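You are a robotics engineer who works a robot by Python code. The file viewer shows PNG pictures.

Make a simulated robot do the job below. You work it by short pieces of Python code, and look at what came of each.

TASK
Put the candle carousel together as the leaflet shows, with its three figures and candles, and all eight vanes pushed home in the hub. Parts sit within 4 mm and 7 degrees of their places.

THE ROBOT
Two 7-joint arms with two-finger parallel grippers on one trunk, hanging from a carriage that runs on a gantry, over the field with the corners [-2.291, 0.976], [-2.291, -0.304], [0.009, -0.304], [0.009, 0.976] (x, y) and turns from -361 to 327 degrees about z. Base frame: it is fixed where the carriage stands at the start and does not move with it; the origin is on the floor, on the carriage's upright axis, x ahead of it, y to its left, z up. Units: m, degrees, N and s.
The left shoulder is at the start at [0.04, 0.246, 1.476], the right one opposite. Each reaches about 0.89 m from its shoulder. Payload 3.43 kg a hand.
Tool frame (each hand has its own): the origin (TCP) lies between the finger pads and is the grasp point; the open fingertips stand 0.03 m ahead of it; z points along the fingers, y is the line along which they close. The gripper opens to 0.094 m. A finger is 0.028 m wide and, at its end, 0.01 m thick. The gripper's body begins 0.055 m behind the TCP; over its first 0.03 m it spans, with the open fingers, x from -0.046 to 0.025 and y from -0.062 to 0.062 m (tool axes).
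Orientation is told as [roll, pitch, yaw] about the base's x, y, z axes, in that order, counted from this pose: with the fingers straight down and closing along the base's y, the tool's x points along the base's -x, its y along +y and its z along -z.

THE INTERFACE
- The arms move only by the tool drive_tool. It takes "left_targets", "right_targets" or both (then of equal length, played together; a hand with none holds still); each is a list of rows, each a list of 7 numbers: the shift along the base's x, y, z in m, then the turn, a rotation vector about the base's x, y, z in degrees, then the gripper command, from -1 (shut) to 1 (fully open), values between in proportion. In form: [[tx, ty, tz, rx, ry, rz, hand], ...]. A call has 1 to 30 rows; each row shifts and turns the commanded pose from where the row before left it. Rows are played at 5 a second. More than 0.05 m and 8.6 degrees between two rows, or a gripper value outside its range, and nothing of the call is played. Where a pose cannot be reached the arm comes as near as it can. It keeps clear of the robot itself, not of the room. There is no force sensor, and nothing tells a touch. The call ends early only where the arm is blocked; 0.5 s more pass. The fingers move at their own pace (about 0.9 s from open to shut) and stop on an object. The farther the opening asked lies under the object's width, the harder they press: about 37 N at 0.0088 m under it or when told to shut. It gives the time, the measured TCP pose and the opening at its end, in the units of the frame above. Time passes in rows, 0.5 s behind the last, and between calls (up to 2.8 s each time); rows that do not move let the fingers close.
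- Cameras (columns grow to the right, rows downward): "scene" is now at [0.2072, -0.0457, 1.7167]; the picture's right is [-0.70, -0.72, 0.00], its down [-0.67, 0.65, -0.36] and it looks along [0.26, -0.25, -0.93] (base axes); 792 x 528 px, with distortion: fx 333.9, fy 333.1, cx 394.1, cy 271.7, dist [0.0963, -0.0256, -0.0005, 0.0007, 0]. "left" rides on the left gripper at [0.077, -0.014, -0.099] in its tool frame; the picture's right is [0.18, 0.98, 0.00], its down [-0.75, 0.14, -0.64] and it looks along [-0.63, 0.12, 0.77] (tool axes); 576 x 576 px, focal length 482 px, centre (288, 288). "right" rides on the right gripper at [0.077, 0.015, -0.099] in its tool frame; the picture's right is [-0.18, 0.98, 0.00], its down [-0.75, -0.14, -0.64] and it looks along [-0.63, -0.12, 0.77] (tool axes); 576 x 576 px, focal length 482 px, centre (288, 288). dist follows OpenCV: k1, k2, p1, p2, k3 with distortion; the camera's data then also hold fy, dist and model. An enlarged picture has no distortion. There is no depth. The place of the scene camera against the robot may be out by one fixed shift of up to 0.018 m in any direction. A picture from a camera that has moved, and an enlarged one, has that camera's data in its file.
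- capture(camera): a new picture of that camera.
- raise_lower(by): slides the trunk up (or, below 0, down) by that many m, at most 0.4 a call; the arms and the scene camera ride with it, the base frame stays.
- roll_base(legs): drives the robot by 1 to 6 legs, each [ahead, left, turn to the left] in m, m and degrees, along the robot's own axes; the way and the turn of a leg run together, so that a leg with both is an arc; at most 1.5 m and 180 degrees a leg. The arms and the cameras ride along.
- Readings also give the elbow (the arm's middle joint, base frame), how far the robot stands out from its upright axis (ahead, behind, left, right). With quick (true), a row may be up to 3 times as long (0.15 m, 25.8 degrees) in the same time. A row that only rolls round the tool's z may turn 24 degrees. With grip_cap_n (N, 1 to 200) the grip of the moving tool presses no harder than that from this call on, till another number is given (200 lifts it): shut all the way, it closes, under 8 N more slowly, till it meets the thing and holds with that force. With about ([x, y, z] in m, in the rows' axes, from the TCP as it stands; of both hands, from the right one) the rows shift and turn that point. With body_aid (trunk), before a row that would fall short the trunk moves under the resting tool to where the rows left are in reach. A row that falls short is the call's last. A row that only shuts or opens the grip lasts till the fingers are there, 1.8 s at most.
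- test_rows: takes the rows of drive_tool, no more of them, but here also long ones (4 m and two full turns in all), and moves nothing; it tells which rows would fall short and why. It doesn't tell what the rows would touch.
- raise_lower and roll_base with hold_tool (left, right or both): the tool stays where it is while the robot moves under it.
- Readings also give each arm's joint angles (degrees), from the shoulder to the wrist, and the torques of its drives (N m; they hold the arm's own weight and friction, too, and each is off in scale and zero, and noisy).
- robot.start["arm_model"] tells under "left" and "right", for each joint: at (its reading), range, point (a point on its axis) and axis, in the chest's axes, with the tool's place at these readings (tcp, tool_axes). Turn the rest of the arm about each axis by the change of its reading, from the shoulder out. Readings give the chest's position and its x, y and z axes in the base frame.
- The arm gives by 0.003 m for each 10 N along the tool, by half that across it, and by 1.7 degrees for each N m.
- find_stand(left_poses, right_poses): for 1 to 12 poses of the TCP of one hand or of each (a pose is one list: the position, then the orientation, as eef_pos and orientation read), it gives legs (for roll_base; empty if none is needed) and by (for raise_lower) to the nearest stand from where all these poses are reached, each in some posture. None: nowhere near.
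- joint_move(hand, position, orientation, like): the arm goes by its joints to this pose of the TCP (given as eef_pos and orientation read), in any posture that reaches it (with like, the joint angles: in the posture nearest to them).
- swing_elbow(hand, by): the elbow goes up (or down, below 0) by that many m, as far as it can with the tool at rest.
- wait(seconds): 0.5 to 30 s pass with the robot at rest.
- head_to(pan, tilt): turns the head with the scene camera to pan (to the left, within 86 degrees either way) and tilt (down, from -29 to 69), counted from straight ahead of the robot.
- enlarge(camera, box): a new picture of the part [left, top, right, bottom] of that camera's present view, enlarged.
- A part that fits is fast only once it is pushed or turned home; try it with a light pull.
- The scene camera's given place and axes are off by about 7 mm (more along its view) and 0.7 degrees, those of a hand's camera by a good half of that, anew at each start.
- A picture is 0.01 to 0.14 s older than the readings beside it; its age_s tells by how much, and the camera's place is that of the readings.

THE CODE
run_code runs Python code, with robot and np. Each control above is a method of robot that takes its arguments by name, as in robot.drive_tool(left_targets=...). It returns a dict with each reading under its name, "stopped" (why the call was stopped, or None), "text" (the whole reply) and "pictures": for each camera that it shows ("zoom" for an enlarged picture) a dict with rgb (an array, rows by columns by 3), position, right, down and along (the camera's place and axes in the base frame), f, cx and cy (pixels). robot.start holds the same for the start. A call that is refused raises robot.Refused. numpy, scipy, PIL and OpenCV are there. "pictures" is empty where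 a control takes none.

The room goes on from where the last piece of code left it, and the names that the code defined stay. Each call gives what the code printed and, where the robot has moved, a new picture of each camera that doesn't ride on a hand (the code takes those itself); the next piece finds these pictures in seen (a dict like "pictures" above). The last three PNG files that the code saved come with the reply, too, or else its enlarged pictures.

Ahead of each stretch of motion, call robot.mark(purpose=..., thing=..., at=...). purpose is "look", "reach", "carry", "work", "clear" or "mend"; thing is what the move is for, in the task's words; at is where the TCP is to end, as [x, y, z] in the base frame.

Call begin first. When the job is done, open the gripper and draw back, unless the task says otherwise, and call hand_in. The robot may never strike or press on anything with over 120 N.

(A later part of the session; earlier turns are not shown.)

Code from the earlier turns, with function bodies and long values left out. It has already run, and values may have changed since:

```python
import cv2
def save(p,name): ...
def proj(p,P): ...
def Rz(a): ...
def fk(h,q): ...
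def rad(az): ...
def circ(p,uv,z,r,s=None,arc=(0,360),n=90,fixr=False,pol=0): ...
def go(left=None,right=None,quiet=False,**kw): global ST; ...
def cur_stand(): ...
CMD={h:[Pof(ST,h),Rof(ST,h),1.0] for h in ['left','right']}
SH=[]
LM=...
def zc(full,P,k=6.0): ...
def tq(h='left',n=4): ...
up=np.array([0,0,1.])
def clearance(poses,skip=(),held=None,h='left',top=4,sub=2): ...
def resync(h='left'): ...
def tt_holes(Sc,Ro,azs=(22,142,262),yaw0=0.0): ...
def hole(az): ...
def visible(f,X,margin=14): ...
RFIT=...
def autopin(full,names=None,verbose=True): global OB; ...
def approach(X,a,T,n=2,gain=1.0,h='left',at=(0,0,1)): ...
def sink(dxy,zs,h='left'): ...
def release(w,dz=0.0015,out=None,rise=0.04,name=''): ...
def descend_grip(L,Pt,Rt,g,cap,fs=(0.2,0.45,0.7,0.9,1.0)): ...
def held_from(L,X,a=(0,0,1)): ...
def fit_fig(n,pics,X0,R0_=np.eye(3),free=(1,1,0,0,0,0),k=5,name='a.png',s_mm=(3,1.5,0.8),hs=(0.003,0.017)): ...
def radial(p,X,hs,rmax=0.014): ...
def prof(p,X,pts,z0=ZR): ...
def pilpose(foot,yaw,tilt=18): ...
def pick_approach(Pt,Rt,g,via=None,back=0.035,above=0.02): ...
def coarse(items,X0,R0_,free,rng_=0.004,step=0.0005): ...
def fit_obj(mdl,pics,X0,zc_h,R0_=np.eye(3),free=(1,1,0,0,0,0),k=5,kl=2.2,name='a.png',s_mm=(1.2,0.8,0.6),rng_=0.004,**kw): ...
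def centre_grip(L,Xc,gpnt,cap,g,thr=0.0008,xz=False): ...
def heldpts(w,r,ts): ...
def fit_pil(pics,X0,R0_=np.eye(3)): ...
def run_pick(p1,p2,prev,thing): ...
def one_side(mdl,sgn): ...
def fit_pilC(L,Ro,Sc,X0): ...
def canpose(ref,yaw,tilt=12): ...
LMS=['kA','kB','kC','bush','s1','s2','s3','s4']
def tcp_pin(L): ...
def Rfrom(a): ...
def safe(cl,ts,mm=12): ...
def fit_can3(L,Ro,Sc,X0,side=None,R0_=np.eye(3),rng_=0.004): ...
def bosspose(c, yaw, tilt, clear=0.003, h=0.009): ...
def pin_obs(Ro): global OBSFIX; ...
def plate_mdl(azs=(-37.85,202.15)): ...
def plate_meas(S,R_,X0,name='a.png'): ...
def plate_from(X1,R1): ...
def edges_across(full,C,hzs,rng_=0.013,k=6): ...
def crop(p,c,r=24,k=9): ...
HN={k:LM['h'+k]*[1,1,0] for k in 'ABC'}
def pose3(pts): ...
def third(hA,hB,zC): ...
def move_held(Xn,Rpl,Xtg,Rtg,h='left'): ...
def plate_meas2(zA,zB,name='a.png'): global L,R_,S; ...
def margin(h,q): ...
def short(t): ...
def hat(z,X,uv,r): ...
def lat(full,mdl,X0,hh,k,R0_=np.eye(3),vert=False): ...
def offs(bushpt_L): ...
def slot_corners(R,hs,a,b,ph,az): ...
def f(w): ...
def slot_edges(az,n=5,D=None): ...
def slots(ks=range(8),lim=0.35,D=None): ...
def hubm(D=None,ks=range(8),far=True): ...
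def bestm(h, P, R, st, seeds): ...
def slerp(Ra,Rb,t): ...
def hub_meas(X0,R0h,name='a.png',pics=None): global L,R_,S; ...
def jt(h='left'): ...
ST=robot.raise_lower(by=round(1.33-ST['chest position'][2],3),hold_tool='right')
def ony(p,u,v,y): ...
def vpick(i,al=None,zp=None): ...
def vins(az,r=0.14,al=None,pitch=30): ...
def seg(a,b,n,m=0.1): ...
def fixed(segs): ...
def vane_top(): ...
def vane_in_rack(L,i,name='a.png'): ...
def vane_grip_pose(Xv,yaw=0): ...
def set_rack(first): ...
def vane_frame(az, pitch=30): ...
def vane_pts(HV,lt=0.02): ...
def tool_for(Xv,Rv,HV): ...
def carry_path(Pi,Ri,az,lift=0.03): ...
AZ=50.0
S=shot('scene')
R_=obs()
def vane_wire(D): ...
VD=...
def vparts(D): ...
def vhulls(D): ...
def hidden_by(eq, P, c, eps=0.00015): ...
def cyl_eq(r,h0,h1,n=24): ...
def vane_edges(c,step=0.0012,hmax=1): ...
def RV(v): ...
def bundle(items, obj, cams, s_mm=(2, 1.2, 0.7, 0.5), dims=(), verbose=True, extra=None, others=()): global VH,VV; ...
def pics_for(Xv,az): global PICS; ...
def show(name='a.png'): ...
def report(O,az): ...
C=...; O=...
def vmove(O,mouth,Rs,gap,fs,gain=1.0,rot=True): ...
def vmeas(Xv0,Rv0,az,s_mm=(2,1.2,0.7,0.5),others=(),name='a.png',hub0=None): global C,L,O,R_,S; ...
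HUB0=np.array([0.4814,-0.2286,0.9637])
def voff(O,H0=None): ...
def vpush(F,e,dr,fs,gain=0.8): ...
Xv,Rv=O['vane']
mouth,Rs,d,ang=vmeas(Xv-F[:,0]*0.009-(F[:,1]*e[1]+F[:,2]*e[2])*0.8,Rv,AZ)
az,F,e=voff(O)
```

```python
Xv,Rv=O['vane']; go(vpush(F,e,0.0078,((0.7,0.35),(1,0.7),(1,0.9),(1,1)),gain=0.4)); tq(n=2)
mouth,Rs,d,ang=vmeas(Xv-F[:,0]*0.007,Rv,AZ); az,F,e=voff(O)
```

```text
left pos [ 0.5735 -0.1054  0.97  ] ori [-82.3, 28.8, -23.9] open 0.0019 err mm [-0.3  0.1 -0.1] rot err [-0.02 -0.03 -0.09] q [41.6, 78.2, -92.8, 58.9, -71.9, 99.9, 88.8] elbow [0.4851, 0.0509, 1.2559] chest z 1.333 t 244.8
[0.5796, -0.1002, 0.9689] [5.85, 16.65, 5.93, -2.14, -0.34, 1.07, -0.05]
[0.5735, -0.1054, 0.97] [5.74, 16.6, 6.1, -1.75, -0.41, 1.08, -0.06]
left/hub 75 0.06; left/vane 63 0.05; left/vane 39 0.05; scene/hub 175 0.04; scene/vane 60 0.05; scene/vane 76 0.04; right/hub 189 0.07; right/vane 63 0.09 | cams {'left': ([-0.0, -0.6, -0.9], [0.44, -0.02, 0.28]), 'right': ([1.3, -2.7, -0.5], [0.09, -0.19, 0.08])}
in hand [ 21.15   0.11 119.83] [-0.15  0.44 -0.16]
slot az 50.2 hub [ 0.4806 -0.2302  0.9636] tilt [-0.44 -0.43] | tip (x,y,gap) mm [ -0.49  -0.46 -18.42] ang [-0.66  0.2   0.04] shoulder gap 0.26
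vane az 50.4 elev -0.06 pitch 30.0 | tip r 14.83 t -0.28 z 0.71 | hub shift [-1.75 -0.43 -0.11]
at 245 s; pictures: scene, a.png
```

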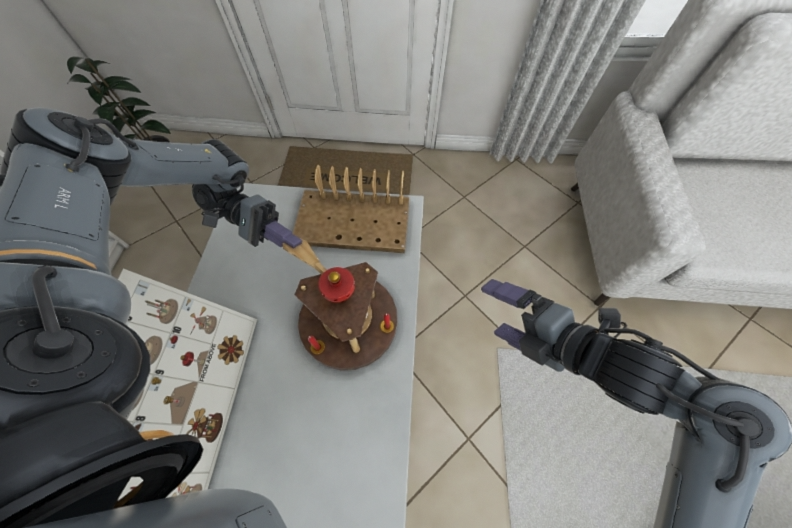

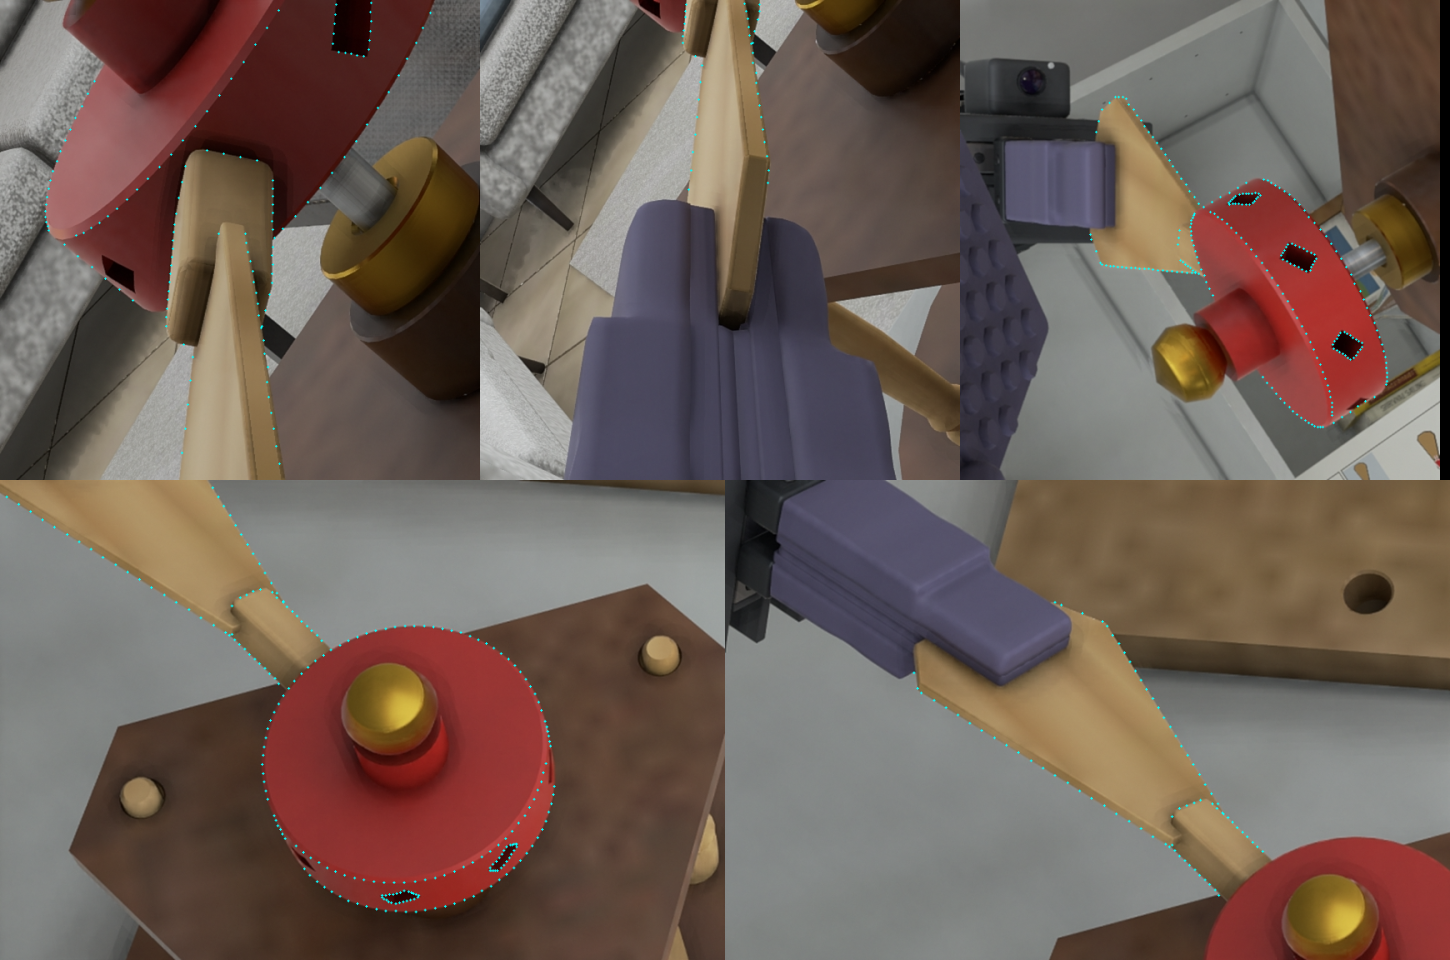

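```python
def base_check():
    out=[]
    for n in ('kB','kC'):
        z=zc(S,LM[n]); c=circ(z,proj(z,LM[n])[0],LM[n][2],RFIT[n],s=0.0025); out.append((n,np.round((c['X']-LM[n])[:2]*1000,2).tolist(),round(c['mad'],2)))
    for k in 'ABC':
        z=zc(S,HN[k]+up*0.911,10); c=circ(z,proj(z,HN[k]+up*0.912)[0],0.912,0.0036,s=0.003); c=circ(z,c['uv'],0.912,0.0036,s=0.001); out.append((k,np.round((c['X']-HN[k])[:2]*1000,1).tolist(),round(c['mad'],2)))
    print(out)
LMS[:]=['s1','s2','s3','s4','kB','kC']
Xv,Rv=O['vane']; go(vpush(F,e,0.002,((1,0.6),(1,1)),gain=0.5)); tq(n=3)
mouth,Rs,d,ang=vmeas(Xv-F[:,0]*0.0015,Rv,AZ,hub0=(O['hub'][0]-F[:,0]*0.0012,O['hub'][1])); az,F,e=voff(O); base_check()
```

```text
left pos [ 0.5727 -0.1074  0.9695] ori [-82.3, 28.8, -23.9] open 0.0019 err mm [ 0.3 -0.5 -0.3] rot err [-0.02 -0.03 -0.09] q [41.3, 78.1, -92.3, 59.0, -72.8, 99.8, 87.9] elbow [0.4861, 0.0502, 1.2554] chest z 1.333 t 245.4
[0.5796, -0.1002, 0.9689] [5.85, 16.65, 5.93, -2.14, -0.34, 1.07, -0.05]
[0.5735, -0.1054, 0.97] [5.74, 16.6, 6.1, -1.75, -0.41, 1.08, -0.06]
[0.5727, -0.1074, 0.9695] [5.63, 16.91, 6.17, -1.87, -0.52, 0.94, -0.08]
left/hub 74 0.07; left/vane 63 0.05; left/vane 42 0.06; scene/hub 175 0.05; scene/vane 60 0.05; scene/vane 76 0.05; right/hub 188 0.07; right/vane 63 0.07 | cams {'left': ([-0.4, -0.1, -0.7], [0.39, 0.0, 0.4]), 'right': ([1.4, -2.7, -0.6], [0.09, -0.19, 0.07])}
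in hand [ 21.18   0.1  119.76] [-0.15  0.46 -0.2 ]
slot az 50.3 hub [ 0.4795 -0.2314  0.9635] tilt [-0.45 -0.59] | tip (x,y,gap) mm [ -0.55  -0.45 -18.42] ang [-0.76  0.35 -0.17] shoulder gap 0.26
vane az 50.4 elev -0.10 pitch 29.9 | tip r 13.27 t -0.09 z 0.73 | hub shift [-3.31 -0.32 -0.15]
[('kB', [-0.04, -0.08], np.float64(0.07)), ('kC', [0.11, -0.15], np.float64(0.07)), ('A', [-1.5, -2.5], np.float64(0.14)), ('B', [-2.5, -2.5], np.float64(0.15)), ('C', [-3.0, -2.8], np.float64(0.11))]
at 245 s; pictures: scene, a.png
```

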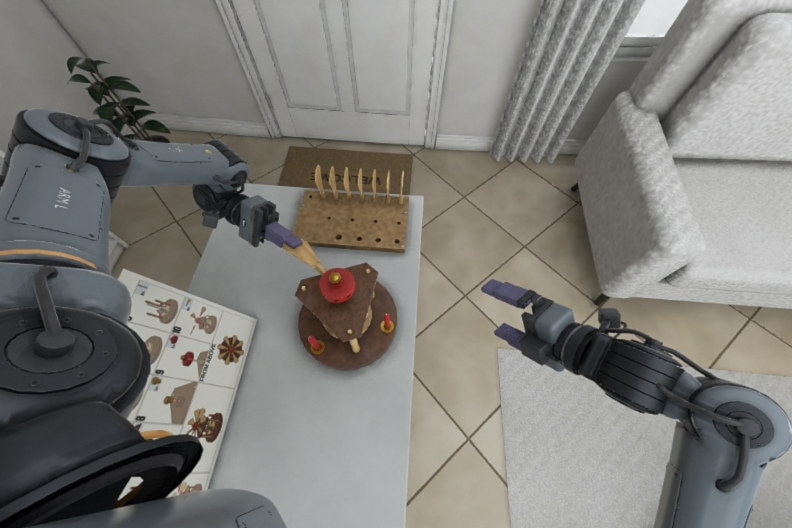

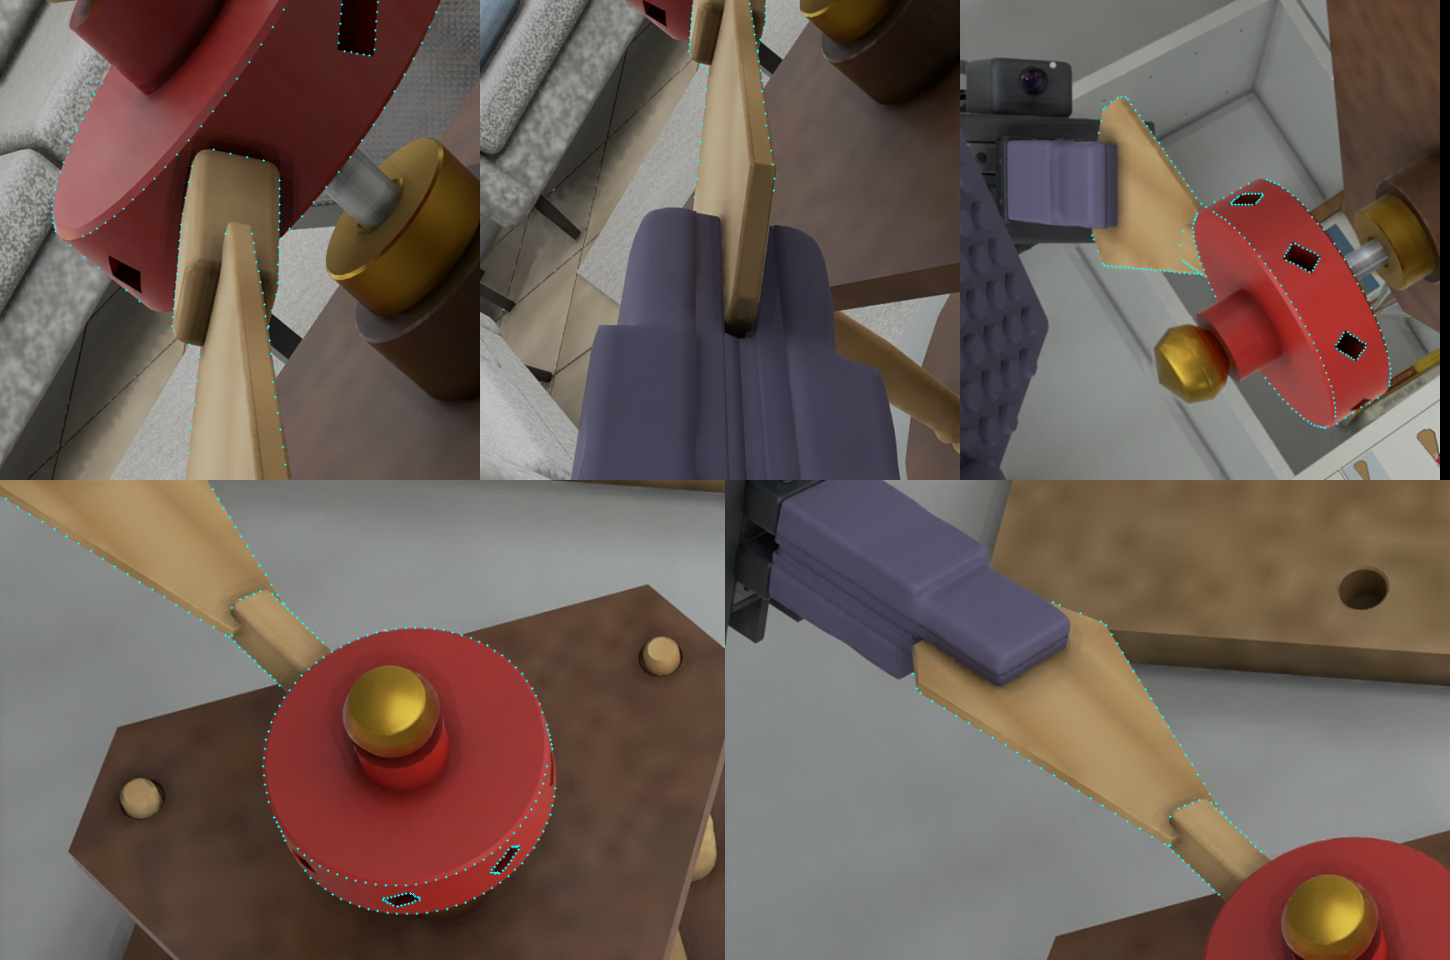

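```python
Xv,Rv=O['vane']; go(vpush(F,e,-0.006,((0.5,0.35),(1,0.75),(1,1)),gain=0.5)); tq(n=2)
mouth,Rs,d,ang=vmeas(Xv+F[:,0]*0.005,Rv,AZ,hub0=(O['hub'][0]+F[:,0]*0.004,O['hub'][1]),s_mm=(3,2,1.2,0.7,0.5)); az,F,e=voff(O); base_check()
```

```text
left pos [ 0.5765 -0.1039  0.9692] ori [-82.3, 28.8, -23.9] open 0.0019 err mm [ 0.3 -1.6 -0.2] rot err [-0.02 -0.03 -0.09] q [42.0, 78.3, -93.7, 58.6, -69.6, 100.4, 90.7] elbow [0.4861, 0.0528, 1.2554] chest z 1.333 t 246.3
[0.5727, -0.1074, 0.9695] [5.63, 16.91, 6.17, -1.87, -0.52, 0.94, -0.08]
[0.5765, -0.1039, 0.9692] [5.97, 17.37, 6.02, -2.47, -0.51, 1.01, -0.11]
left/hub 70 0.07; left/vane 63 0.04; left/vane 45 0.04; scene/hub 175 0.04; scene/vane 62 0.05; scene/vane 78 0.05; right/hub 188 0.07; right/vane 64 0.10 | cams {'left': ([-0.9, -0.6, -1.1], [0.36, 0.02, 0.39]), 'right': ([1.3, -2.7, -0.6], [0.08, -0.19, 0.07])}
in hand [ 21.17   0.06 119.73] [-0.2   0.46 -0.11]
slot az 50.5 hub [ 0.4814 -0.2285  0.9634] tilt [ 0.05 -0.15] | tip (x,y,gap) mm [ -0.04  -0.14 -16.71] ang [-0.17  0.19 -0.07] shoulder gap 1.97
vane az 50.4 elev -0.16 pitch 30.1 | tip r 18.41 t 0.02 z -0.10 | hub shift [ 0.11  0.04 -0.26]
[('kB', [-0.03, -0.12], np.float64(0.08)), ('kC', [0.16, -0.14], np.float64(0.08)), ('A', [-0.1, -0.8], np.float64(0.16)), ('B', [-1.2, -1.0], np.float64(0.14)), ('C', [-0.0, 0.2], np.float64(0.1))]
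at 246 s; pictures: scene, a.png
```

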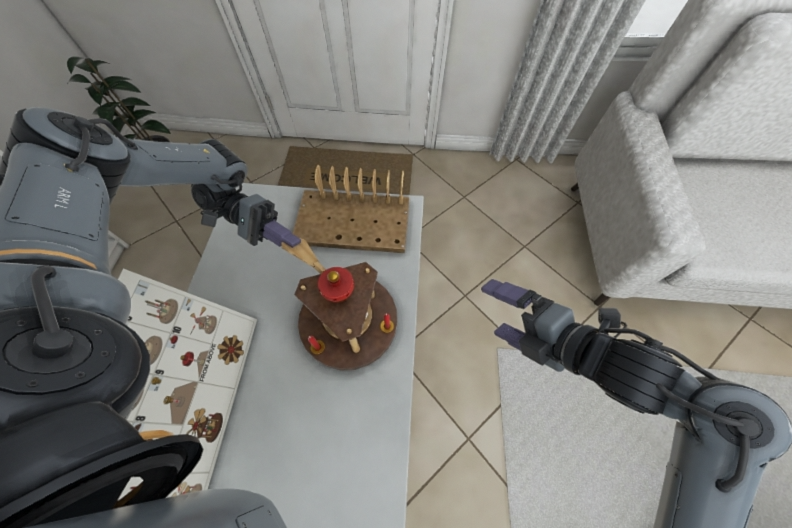

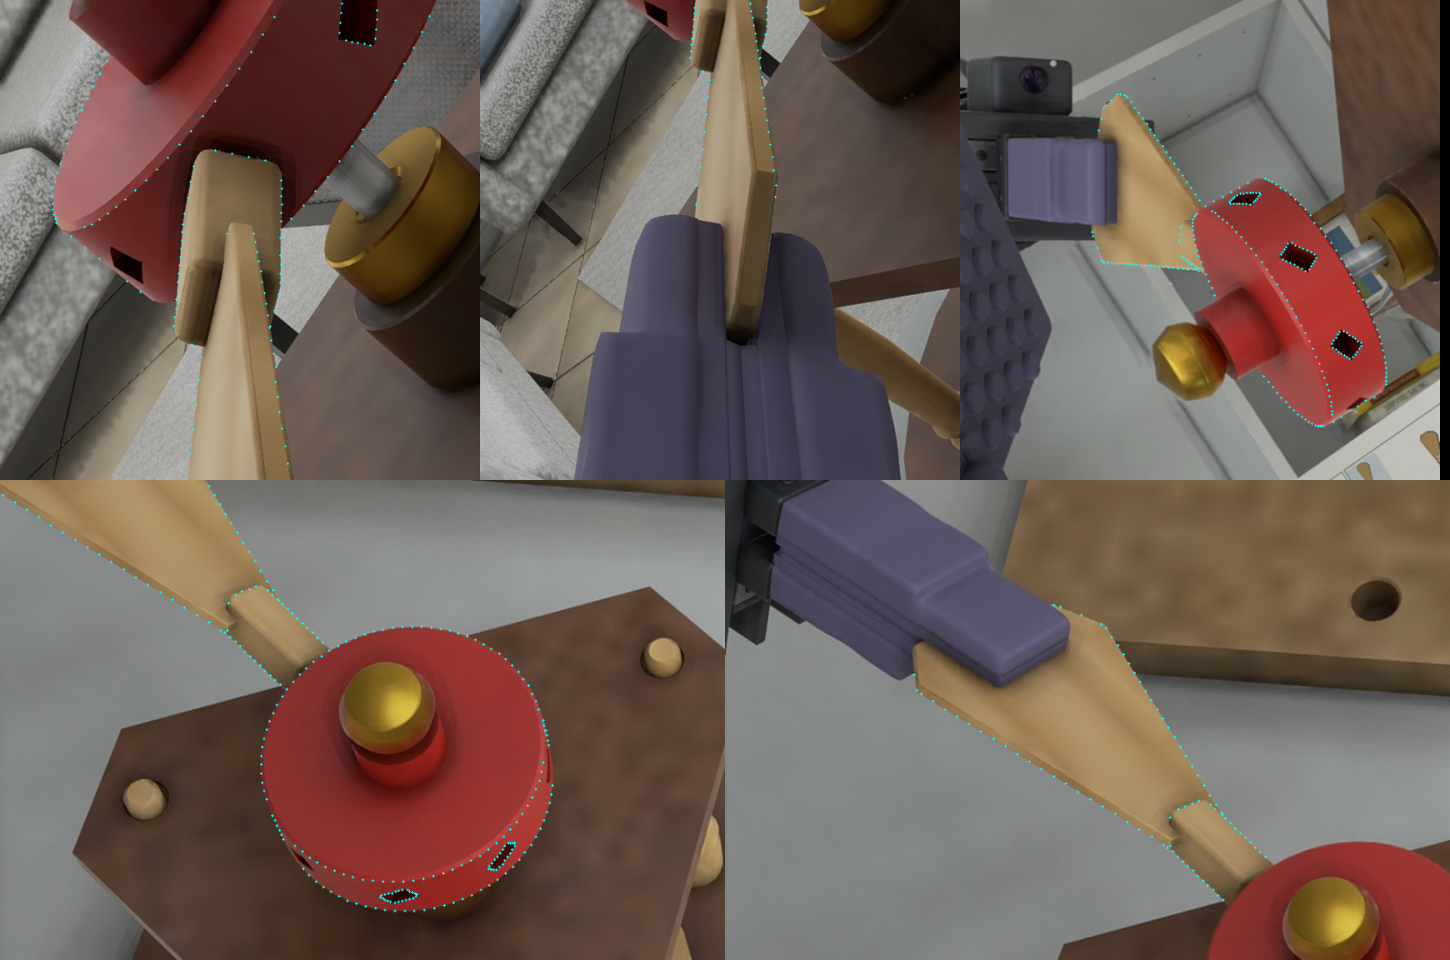

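```python
def Fest(t0_):
    q=ST['left_joint angles']; cs=cur_stand(); p,Rr,pts,axs=fk('left',q); Rc=Rz(cs[2]); tipc=Rc.T@(O['vane'][0]-[cs[0],cs[1],cs[3]]); J=np.cross(axs,tipc-pts)@Rc.T
    return J@(-F[:,0]),jt()-t0_
t_free=np.array([5.85,16.9,5.7,-2.25,-0.30,1.06,-0.03])
Xv,Rv=O['vane']; go(vpush(F,e,0.0072,((0.5,0.35),(1,0.7),(1,0.9),(1,1)),gain=0.5)); tq(n=2)
mouth,Rs,d,ang=vmeas(Xv-F[:,0]*0.0064,Rv,AZ,hub0=(O['hub'][0]-F[:,0]*0.0045,O['hub'][1]),s_mm=(3,2,1.2,0.7,0.5)); az,F,e=voff(O); base_check(); print(Fest(t_free))
```

```text
left pos [ 0.5698 -0.1081  0.9697] ori [-82.3, 28.9, -23.8] open 0.0019 err mm [-1.8 -0.3  0.3] rot err [0.02 0.06 0.01] q [40.8, 78.0, -91.9, 59.0, -73.4, 99.7, 87.3] elbow [0.4845, 0.0515, 1.2531] chest z 1.333 t 247.2
[0.5765, -0.1039, 0.9692] [5.97, 17.37, 6.02, -2.47, -0.51, 1.01, -0.11]
[0.5698, -0.1081, 0.9697] [6.21, 16.53, 5.5, -1.7, -0.39, 1.01, -0.01]
left/hub 73 0.07; left/vane 66 0.04; left/vane 36 0.05; scene/hub 175 0.05; scene/vane 61 0.05; scene/vane 76 0.05; right/hub 188 0.07; right/vane 62 0.10 | cams {'left': ([1.8, -1.5, -0.1], [0.38, 0.06, 0.34]), 'right': ([1.3, -2.6, -0.4], [0.1, -0.2, 0.07])}
in hand [ 21.2    0.03 119.85] [-0.22  0.45 -0.1 ]
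slot az 50.9 hub [ 0.4782 -0.2317  0.9638] tilt [-0.47 -0.61] | tip (x,y,gap) mm [ -0.26  -0.15 -18.47] ang [-0.59  0.8   0.06] shoulder gap 0.20
vane az 50.5 elev -0.14 pitch 30.1 | tip r 12.10 t 0.80 z 0.62 | hub shift [-4.42  0.54  0.14]
[('kB', [-0.03, -0.1], np.float64(0.06)), ('kC', [0.13, -0.14], np.float64(0.07)), ('A', [-2.3, -2.7], np.float64(0.11)), ('B', [-3.5, -2.7], np.float64(0.14)), ('C', [-3.7, -2.9], np.float64(0.14))]
(array([ 0.0345, -0.4536,  0.0413,  0.3347, -0.01  ,  0.    ,  0.0006]), array([ 0.36, -0.37, -0.2 ,  0.55, -0.09, -0.05,  0.02]))
at 247 s; pictures: scene, a.png
```

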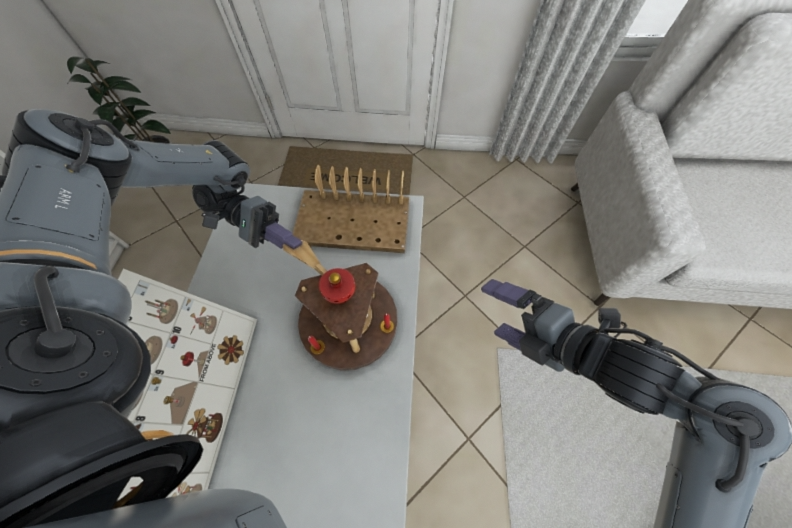

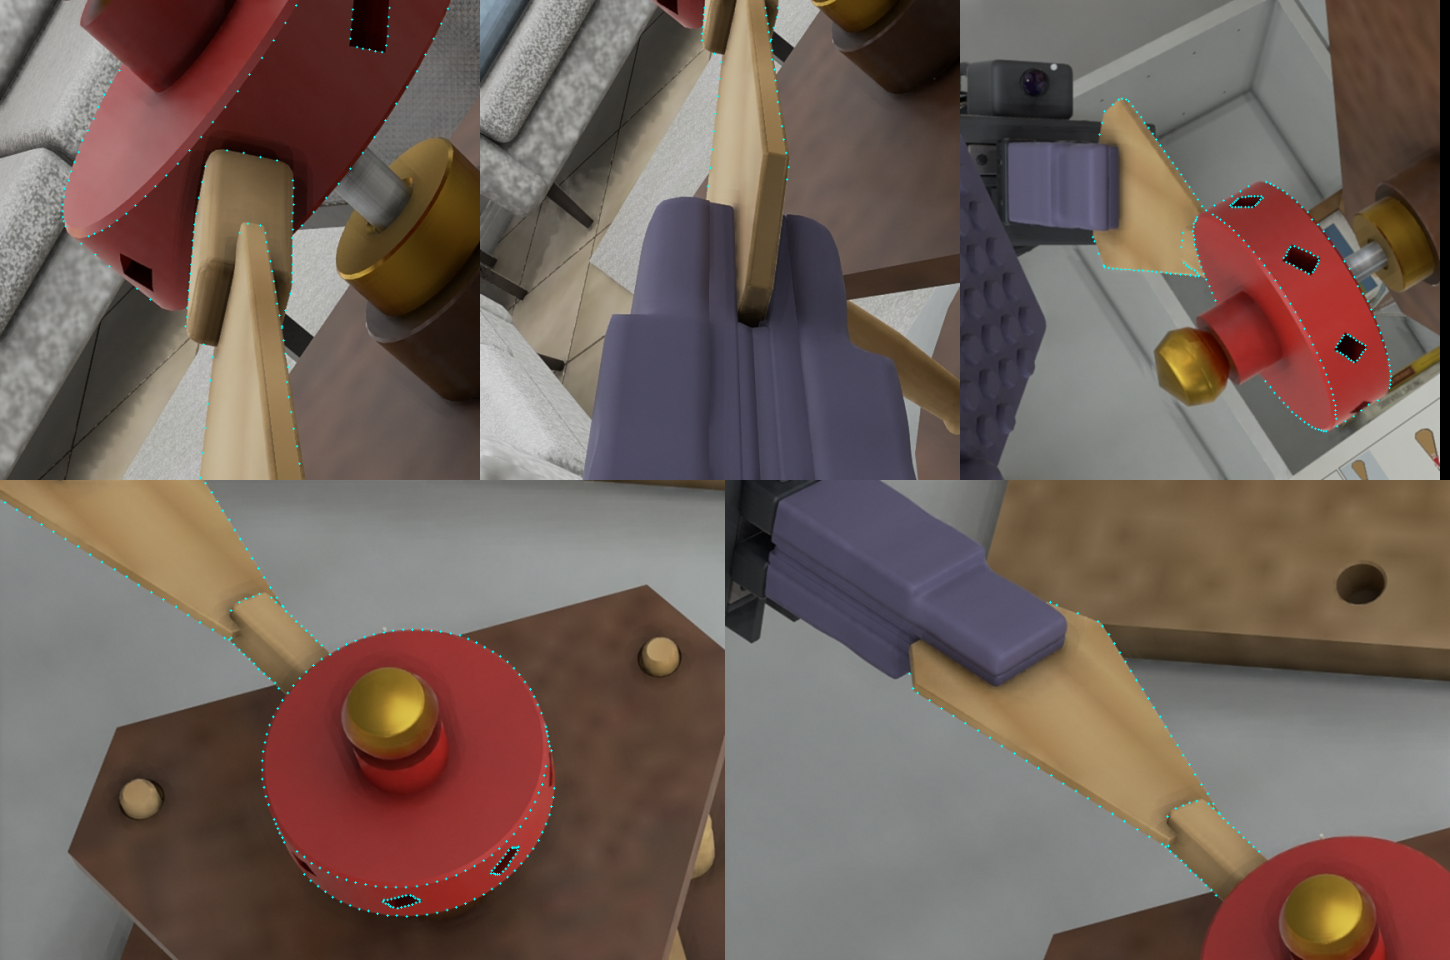

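```python
def Fn(t0_):
    J,dt=Fest(t0_); return (J[[1,3]]@dt[[1,3]])/(J[[1,3]]@J[[1,3]])
Xv,Rv=O['vane']; go(vpush(F,e,0.0025,((1,0.6),(1,1)),gain=0.4)); tq(n=2)
mouth,Rs,d,ang=vmeas(Xv-F[:,0]*0.0018,Rv,AZ,hub0=(O['hub'][0]-F[:,0]*0.0018,O['hub'][1]),s_mm=(2,1.2,0.7,0.5)); az,F,e=voff(O); base_check(); print('force',Fn(t_free),SH[S['_shot']]['fix'][:3]*1000)
```

```text
left pos [ 0.57   -0.109   0.9698] ori [-82.3, 28.8, -23.8] open 0.0019 err mm [-0.2  0.9  0.6] rot err [-0.02 -0.03  0.01] q [38.1, 78.4, -87.8, 59.7, -74.5, 98.4, 87.2] elbow [0.4825, 0.0511, 1.2524] chest z 1.3297 t 248.0
[0.5698, -0.1081, 0.9697] [6.21, 16.53, 5.5, -1.7, -0.39, 1.01, -0.01]
[0.57, -0.109, 0.9698] [6.24, 16.84, 6.48, -1.53, -0.55, 0.87, -0.1]
left/hub 73 0.06; left/vane 63 0.05; left/vane 41 0.04; scene/hub 175 0.04; scene/vane 61 0.05; scene/vane 75 0.05; right/hub 189 0.07; right/vane 63 0.09 | cams {'left': ([0.2, 0.6, -0.8], [0.32, 0.05, 0.46]), 'right': ([1.4, -2.6, -0.6], [0.09, -0.19, 0.08])}
in hand [ 21.21   0.02 119.79] [-0.25  0.58 -0.16]
slot az 50.7 hub [ 0.477  -0.2333  0.9637] tilt [-0.44 -0.49] | tip (x,y,gap) mm [ -0.25  -0.09 -18.46] ang [-0.55  0.67  0.  ] shoulder gap 0.21
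vane az 50.4 elev -0.15 pitch 30.0 | tip r 10.12 t 0.61 z 0.38 | hub shift [-6.41  0.35 -0.01]
[('kB', [0.03, -0.07], np.float64(0.08)), ('kC', [0.16, -0.12], np.float64(0.07)), ('A', [1.5, -0.8], np.float64(0.17)), ('B', [2.5, 2.5], np.float64(0.29)), ('C', [1.7, -0.4], np.float64(0.12))]
force 0.8445713067742622 [-0.1987  0.8205  0.3779]
at 248 s; pictures: scene, a.png
```

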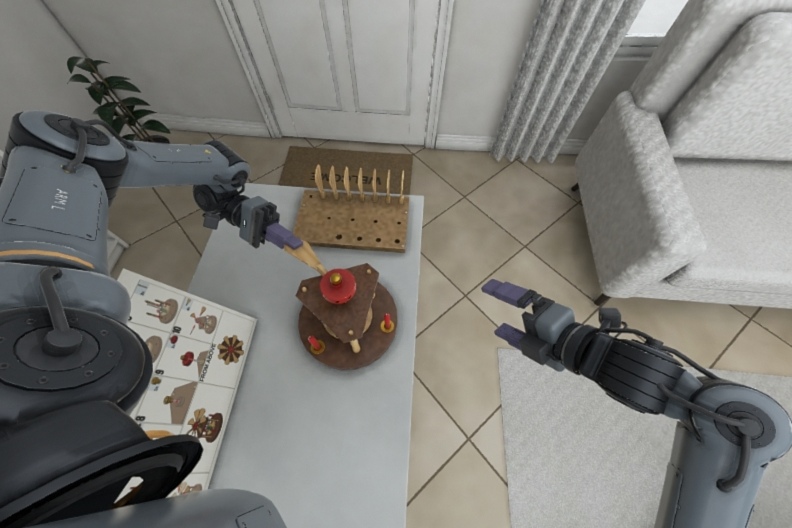

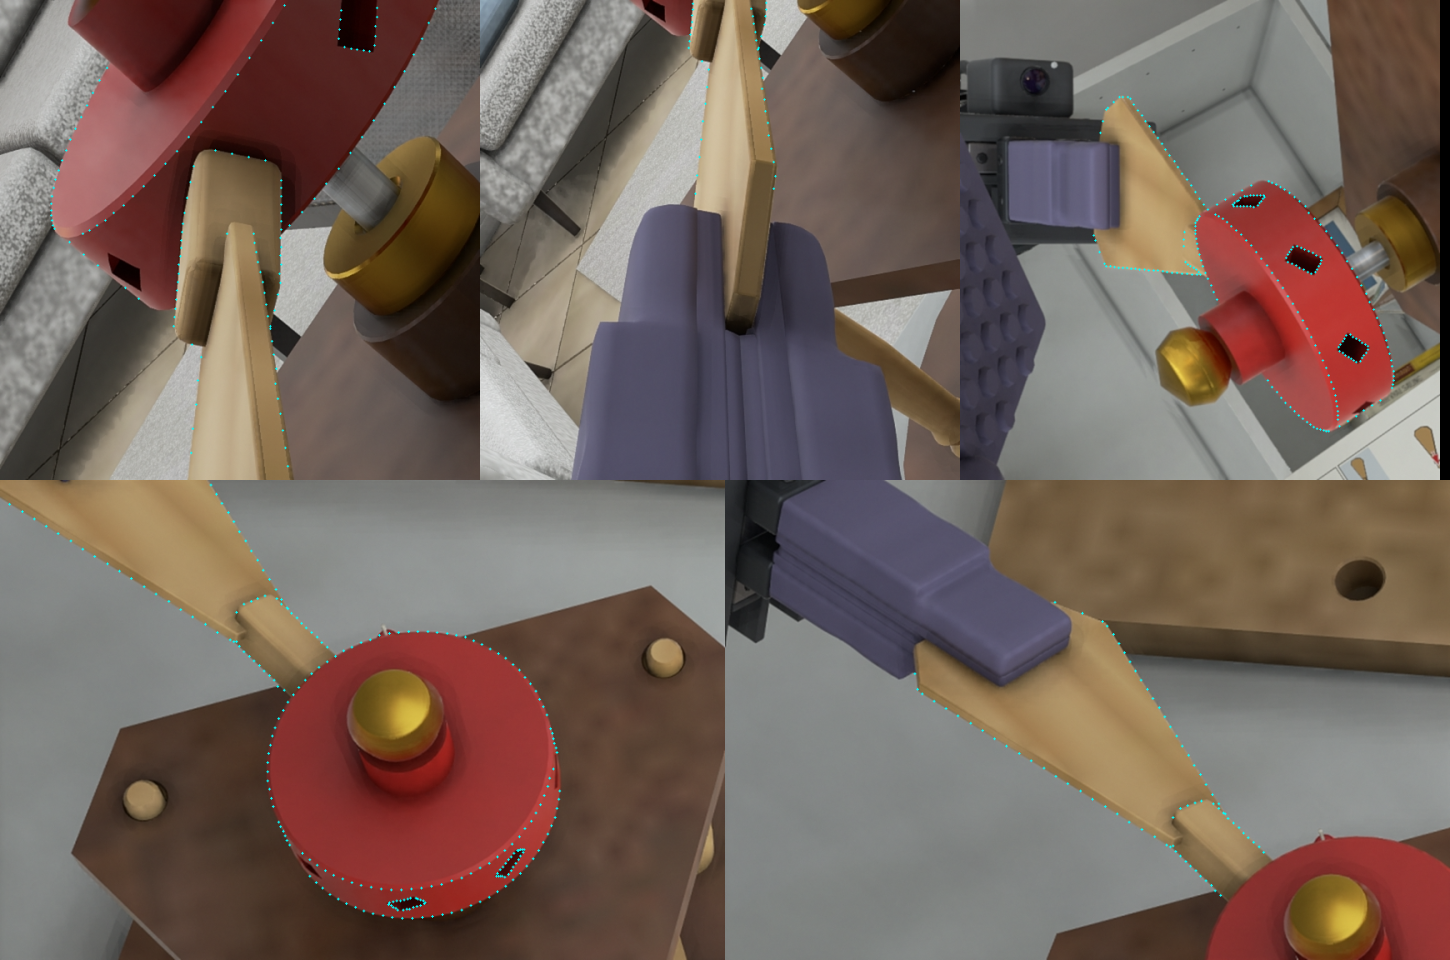

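```python
for k in range(2):
    Xv,Rv=O['vane']; go(vpush(F,e,0.002,((1,0.6),(1,1)),gain=0.3),quiet=True); tq(n=1)
    mouth,Rs,d,ang=vmeas(Xv-F[:,0]*0.0016,Rv,AZ,hub0=(O['hub'][0]-F[:,0]*0.0016,O['hub'][1]),s_mm=(2,1.2,0.7,0.5)); az,F,e=voff(O); fn=Fn(t_free); print('force',fn,SH[S['_shot']]['fix'][:3]*1000)
    z=zc(S,LM['kB']); c=circ(z,proj(z,LM['kB'])[0],LM['kB'][2],RFIT['kB'],s=0.0025); print('kB',(c['X']-LM['kB'])*1000)
    if fn>2.5: break
save(zc(R_,[0.48,-0.23,0.86],1.8),'b.png')
```

```text
[0.5692, -0.1102, 0.9686] [5.71, 15.34, 6.28, -0.86, -0.52, 0.8, -0.08]
left/hub 72 0.07; left/vane 65 0.05; left/vane 44 0.04; scene/hub 175 0.04; scene/vane 60 0.05; scene/vane 76 0.05; right/hub 188 0.07; right/vane 62 0.08 | cams {'left': ([-0.5, -0.9, -0.6], [0.42, -0.01, 0.39]), 'right': ([0.6, -2.6, -1.5], [0.03, -0.17, 0.1])}
in hand [ 21.23  -0.02 119.91] [-0.25  0.48 -0.1 ]
slot az 50.4 hub [ 0.4765 -0.2346  0.9644] tilt [-0.27 -0.41] | tip (x,y,gap) mm [ -0.12  -0.11 -18.58] ang [-0.63  0.29  0.  ] shoulder gap 0.10
vane az 50.4 elev -0.20 pitch 30.1 | tip r 8.68 t 0.05 z 1.03 | hub shift [-7.74  0.02  0.73]
force 3.698304756265422 [-0.2114  0.8606  0.4037]
kB [ 0.0449 -0.0775  0.    ]
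at 249 s; pictures: scene, a.png, b.png
```

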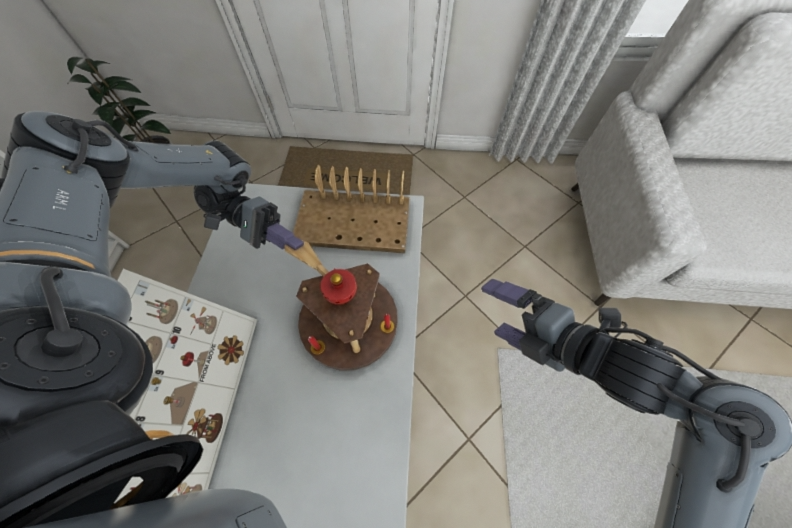

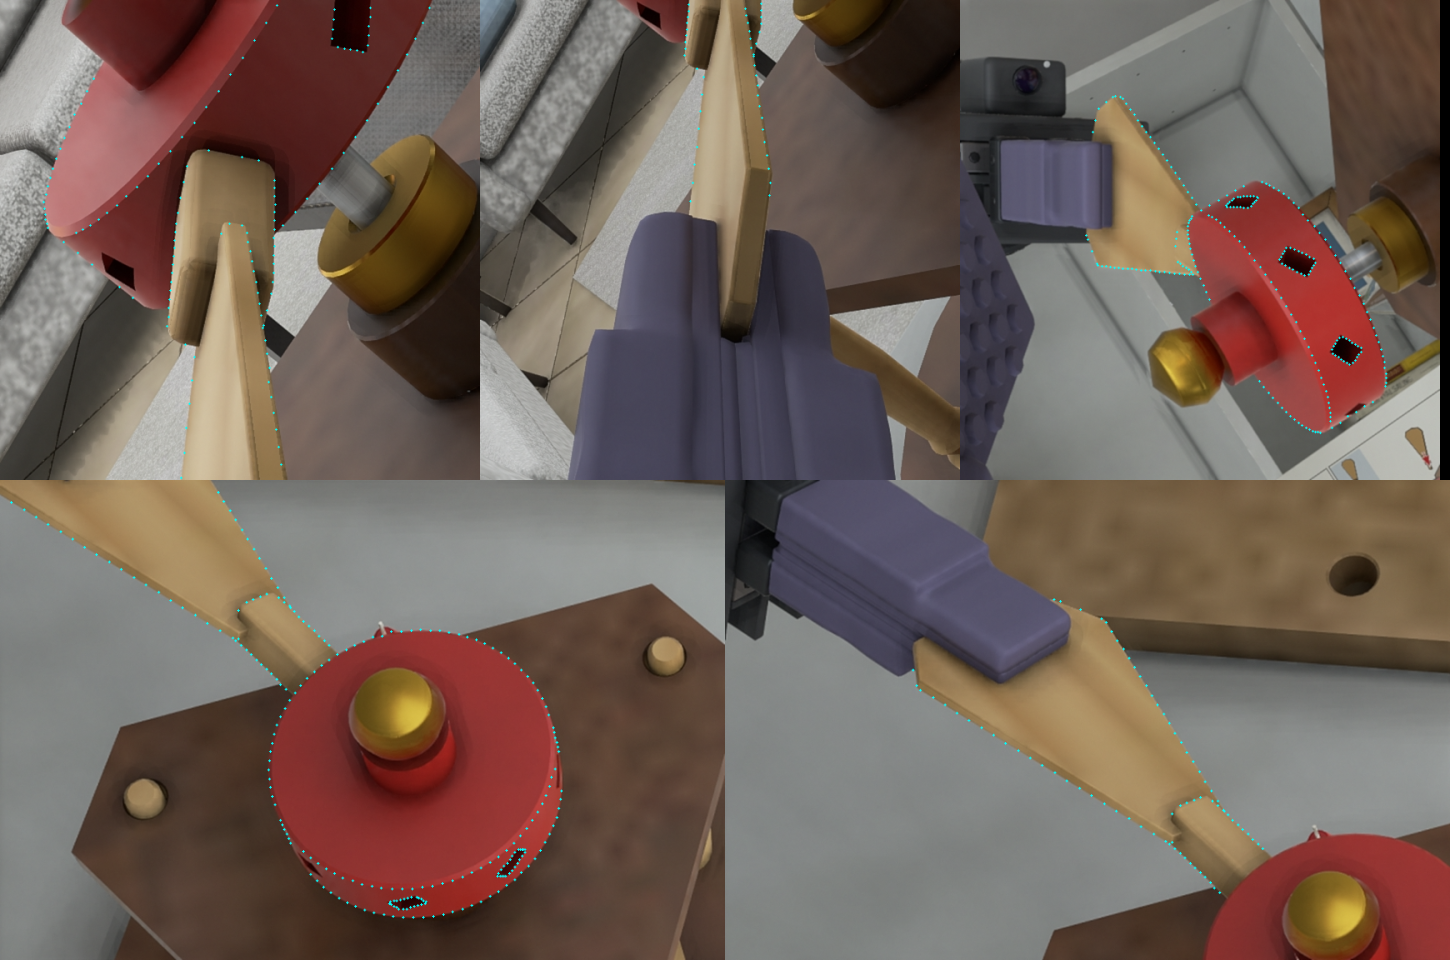

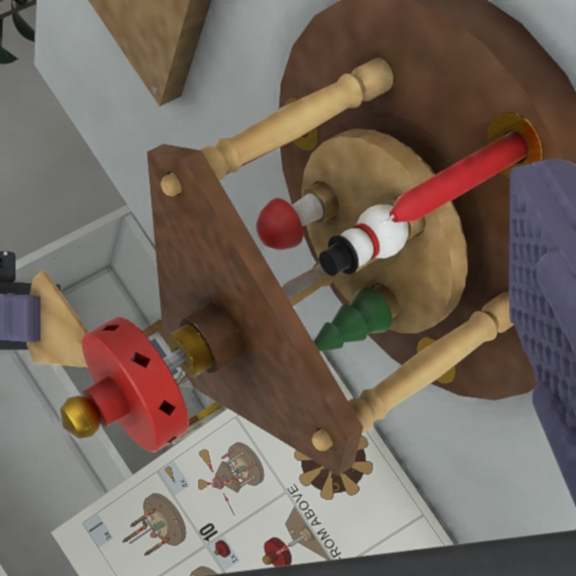

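```python
Xv,Rv=O['vane']; go(vpush(F,e,-0.0115,((0.3,0.25),(0.7,0.6),(1,0.88),(1,1)),gain=0.7)); tq(n=2)
mouth,Rs,d,ang=vmeas(Xv+F[:,0]*0.0098-up*0.0007,Rv,AZ,hub0=(HUB0+F[:,0]*0.001,O['hub'][1]),s_mm=(3,2,1.2,0.7,0.5)); az,F,e=voff(O); base_check(); print(Fn(t_free))
```

```text
left pos [ 0.577  -0.106   0.9699] ori [-82.4, 28.9, -23.9] open 0.0019 err mm [ 0.6 -3.2  1.5] rot err [-0.06  0.1  -0.04] q [39.5, 78.9, -89.9, 59.2, -69.0, 99.3, 92.2] elbow [0.4806, 0.0531, 1.2543] chest z 1.3298 t 249.6
[0.5692, -0.1102, 0.9686] [5.71, 15.34, 6.28, -0.86, -0.52, 0.8, -0.08]
[0.577, -0.106, 0.9699] [5.75, 17.77, 6.58, -2.3, -0.46, 0.97, -0.09]
left/hub 73 0.06; left/vane 64 0.04; left/vane 43 0.04; scene/hub 174 0.04; scene/vane 62 0.07; scene/vane 78 0.06; right/hub 188 0.06; right/vane 64 0.07 | cams {'left': ([-0.1, -1.1, -0.4], [0.44, 0.12, 0.42]), 'right': ([0.2, -2.7, -1.0], [0.06, -0.17, 0.14])}
in hand [ 21.18   0.05 119.88] [-0.17  0.4  -0.13]
slot az 49.0 hub [ 0.4817 -0.2292  0.9638] tilt [-0.22 -0.59] | tip (x,y,gap) mm [ -0.04  -0.47 -17.21] ang [-1.23 -0.85 -0.15] shoulder gap 1.46
vane az 50.4 elev -0.05 pitch 30.1 | tip r 17.52 t -1.27 z 0.66 | hub shift [-0.25 -0.65  0.06]
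[('kB', [0.0, -0.06], np.float64(0.07)), ('kC', [0.14, -0.08], np.float64(0.06)), ('A', [-0.2, -0.8], np.float64(0.13)), ('B', [-1.4, -1.0], np.float64(0.15)), ('C', [0.0, 0.0], np.float64(0.09))]
-1.2829883145472976
at 250 s; pictures: scene, a.png
```

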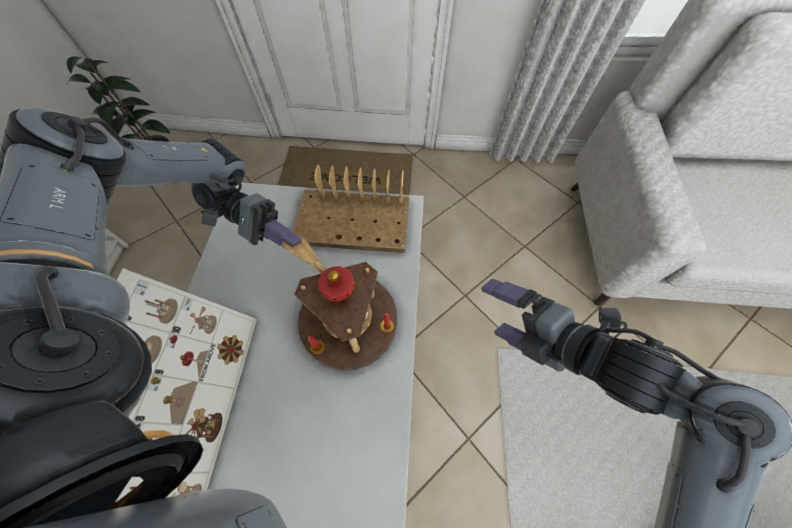

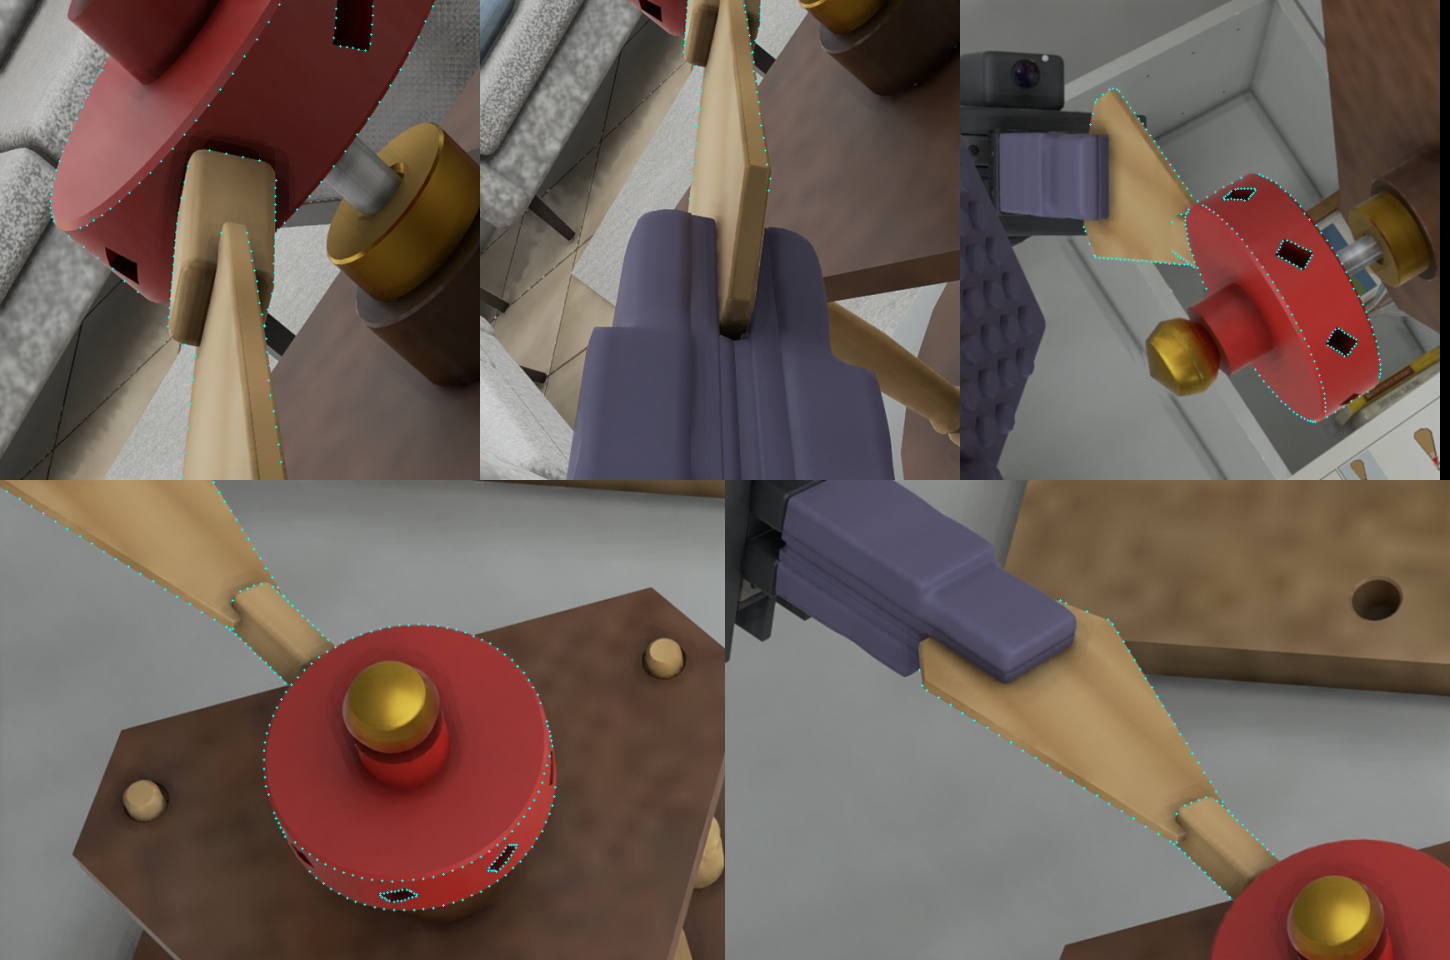

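```python
CAMR=[C['right'][0].copy(),cv2.Rodrigues(C['right'][1])[0].ravel()]
Xv,Rv=O['vane']; go(vpush(F,e,0.0038,((0.7,0.5),(1,0.85),(1,1)),gain=0.4)); tq(n=1)
mouth,Rs,d,ang=vmeas(Xv-F[:,0]*0.0028,Rv,AZ,hub0=(HUB0-F[:,0]*0.0015,O['hub'][1])); az,F,e=voff(O)
```

```text
left pos [ 0.5732 -0.1065  0.9672] ori [-82.7, 29.0, -24.0] open 0.0019 err mm [-0.4 -1.1 -0.9] rot err [-0.26  0.3   0.01] q [38.6, 78.4, -89.3, 59.2, -70.3, 99.5, 90.6] elbow [0.4832, 0.0539, 1.2529] chest z 1.3299 t 250.4
[0.5732, -0.1065, 0.9672] [5.58, 17.14, 5.46, -2.0, -0.29, 0.65, -0.06]
left/hub 74 0.07; left/vane 64 0.05; left/vane 41 0.06; scene/hub 175 0.04; scene/vane 62 0.06; scene/vane 77 0.05; right/hub 188 0.08; right/vane 64 0.07 | cams {'left': ([0.0, 1.3, -1.0], [0.42, 0.0, 0.43]), 'right': ([0.5, -2.6, -1.1], [0.04, -0.17, 0.13])}
in hand [ 21.23  -0.19 119.76] [-0.36  0.55 -0.15]
slot az 49.0 hub [ 0.4793 -0.2306  0.9635] tilt [0.66 0.83] | tip (x,y,gap) mm [ -0.03   0.04 -17.4 ] ang [-0.36 -1.61  0.02] shoulder gap 1.27
vane az 50.5 elev -0.58 pitch 30.0 | tip r 14.70 t -0.13 z -0.58 | hub shift [-2.89  0.31 -0.23]
at 250 s; pictures: scene, a.png
```

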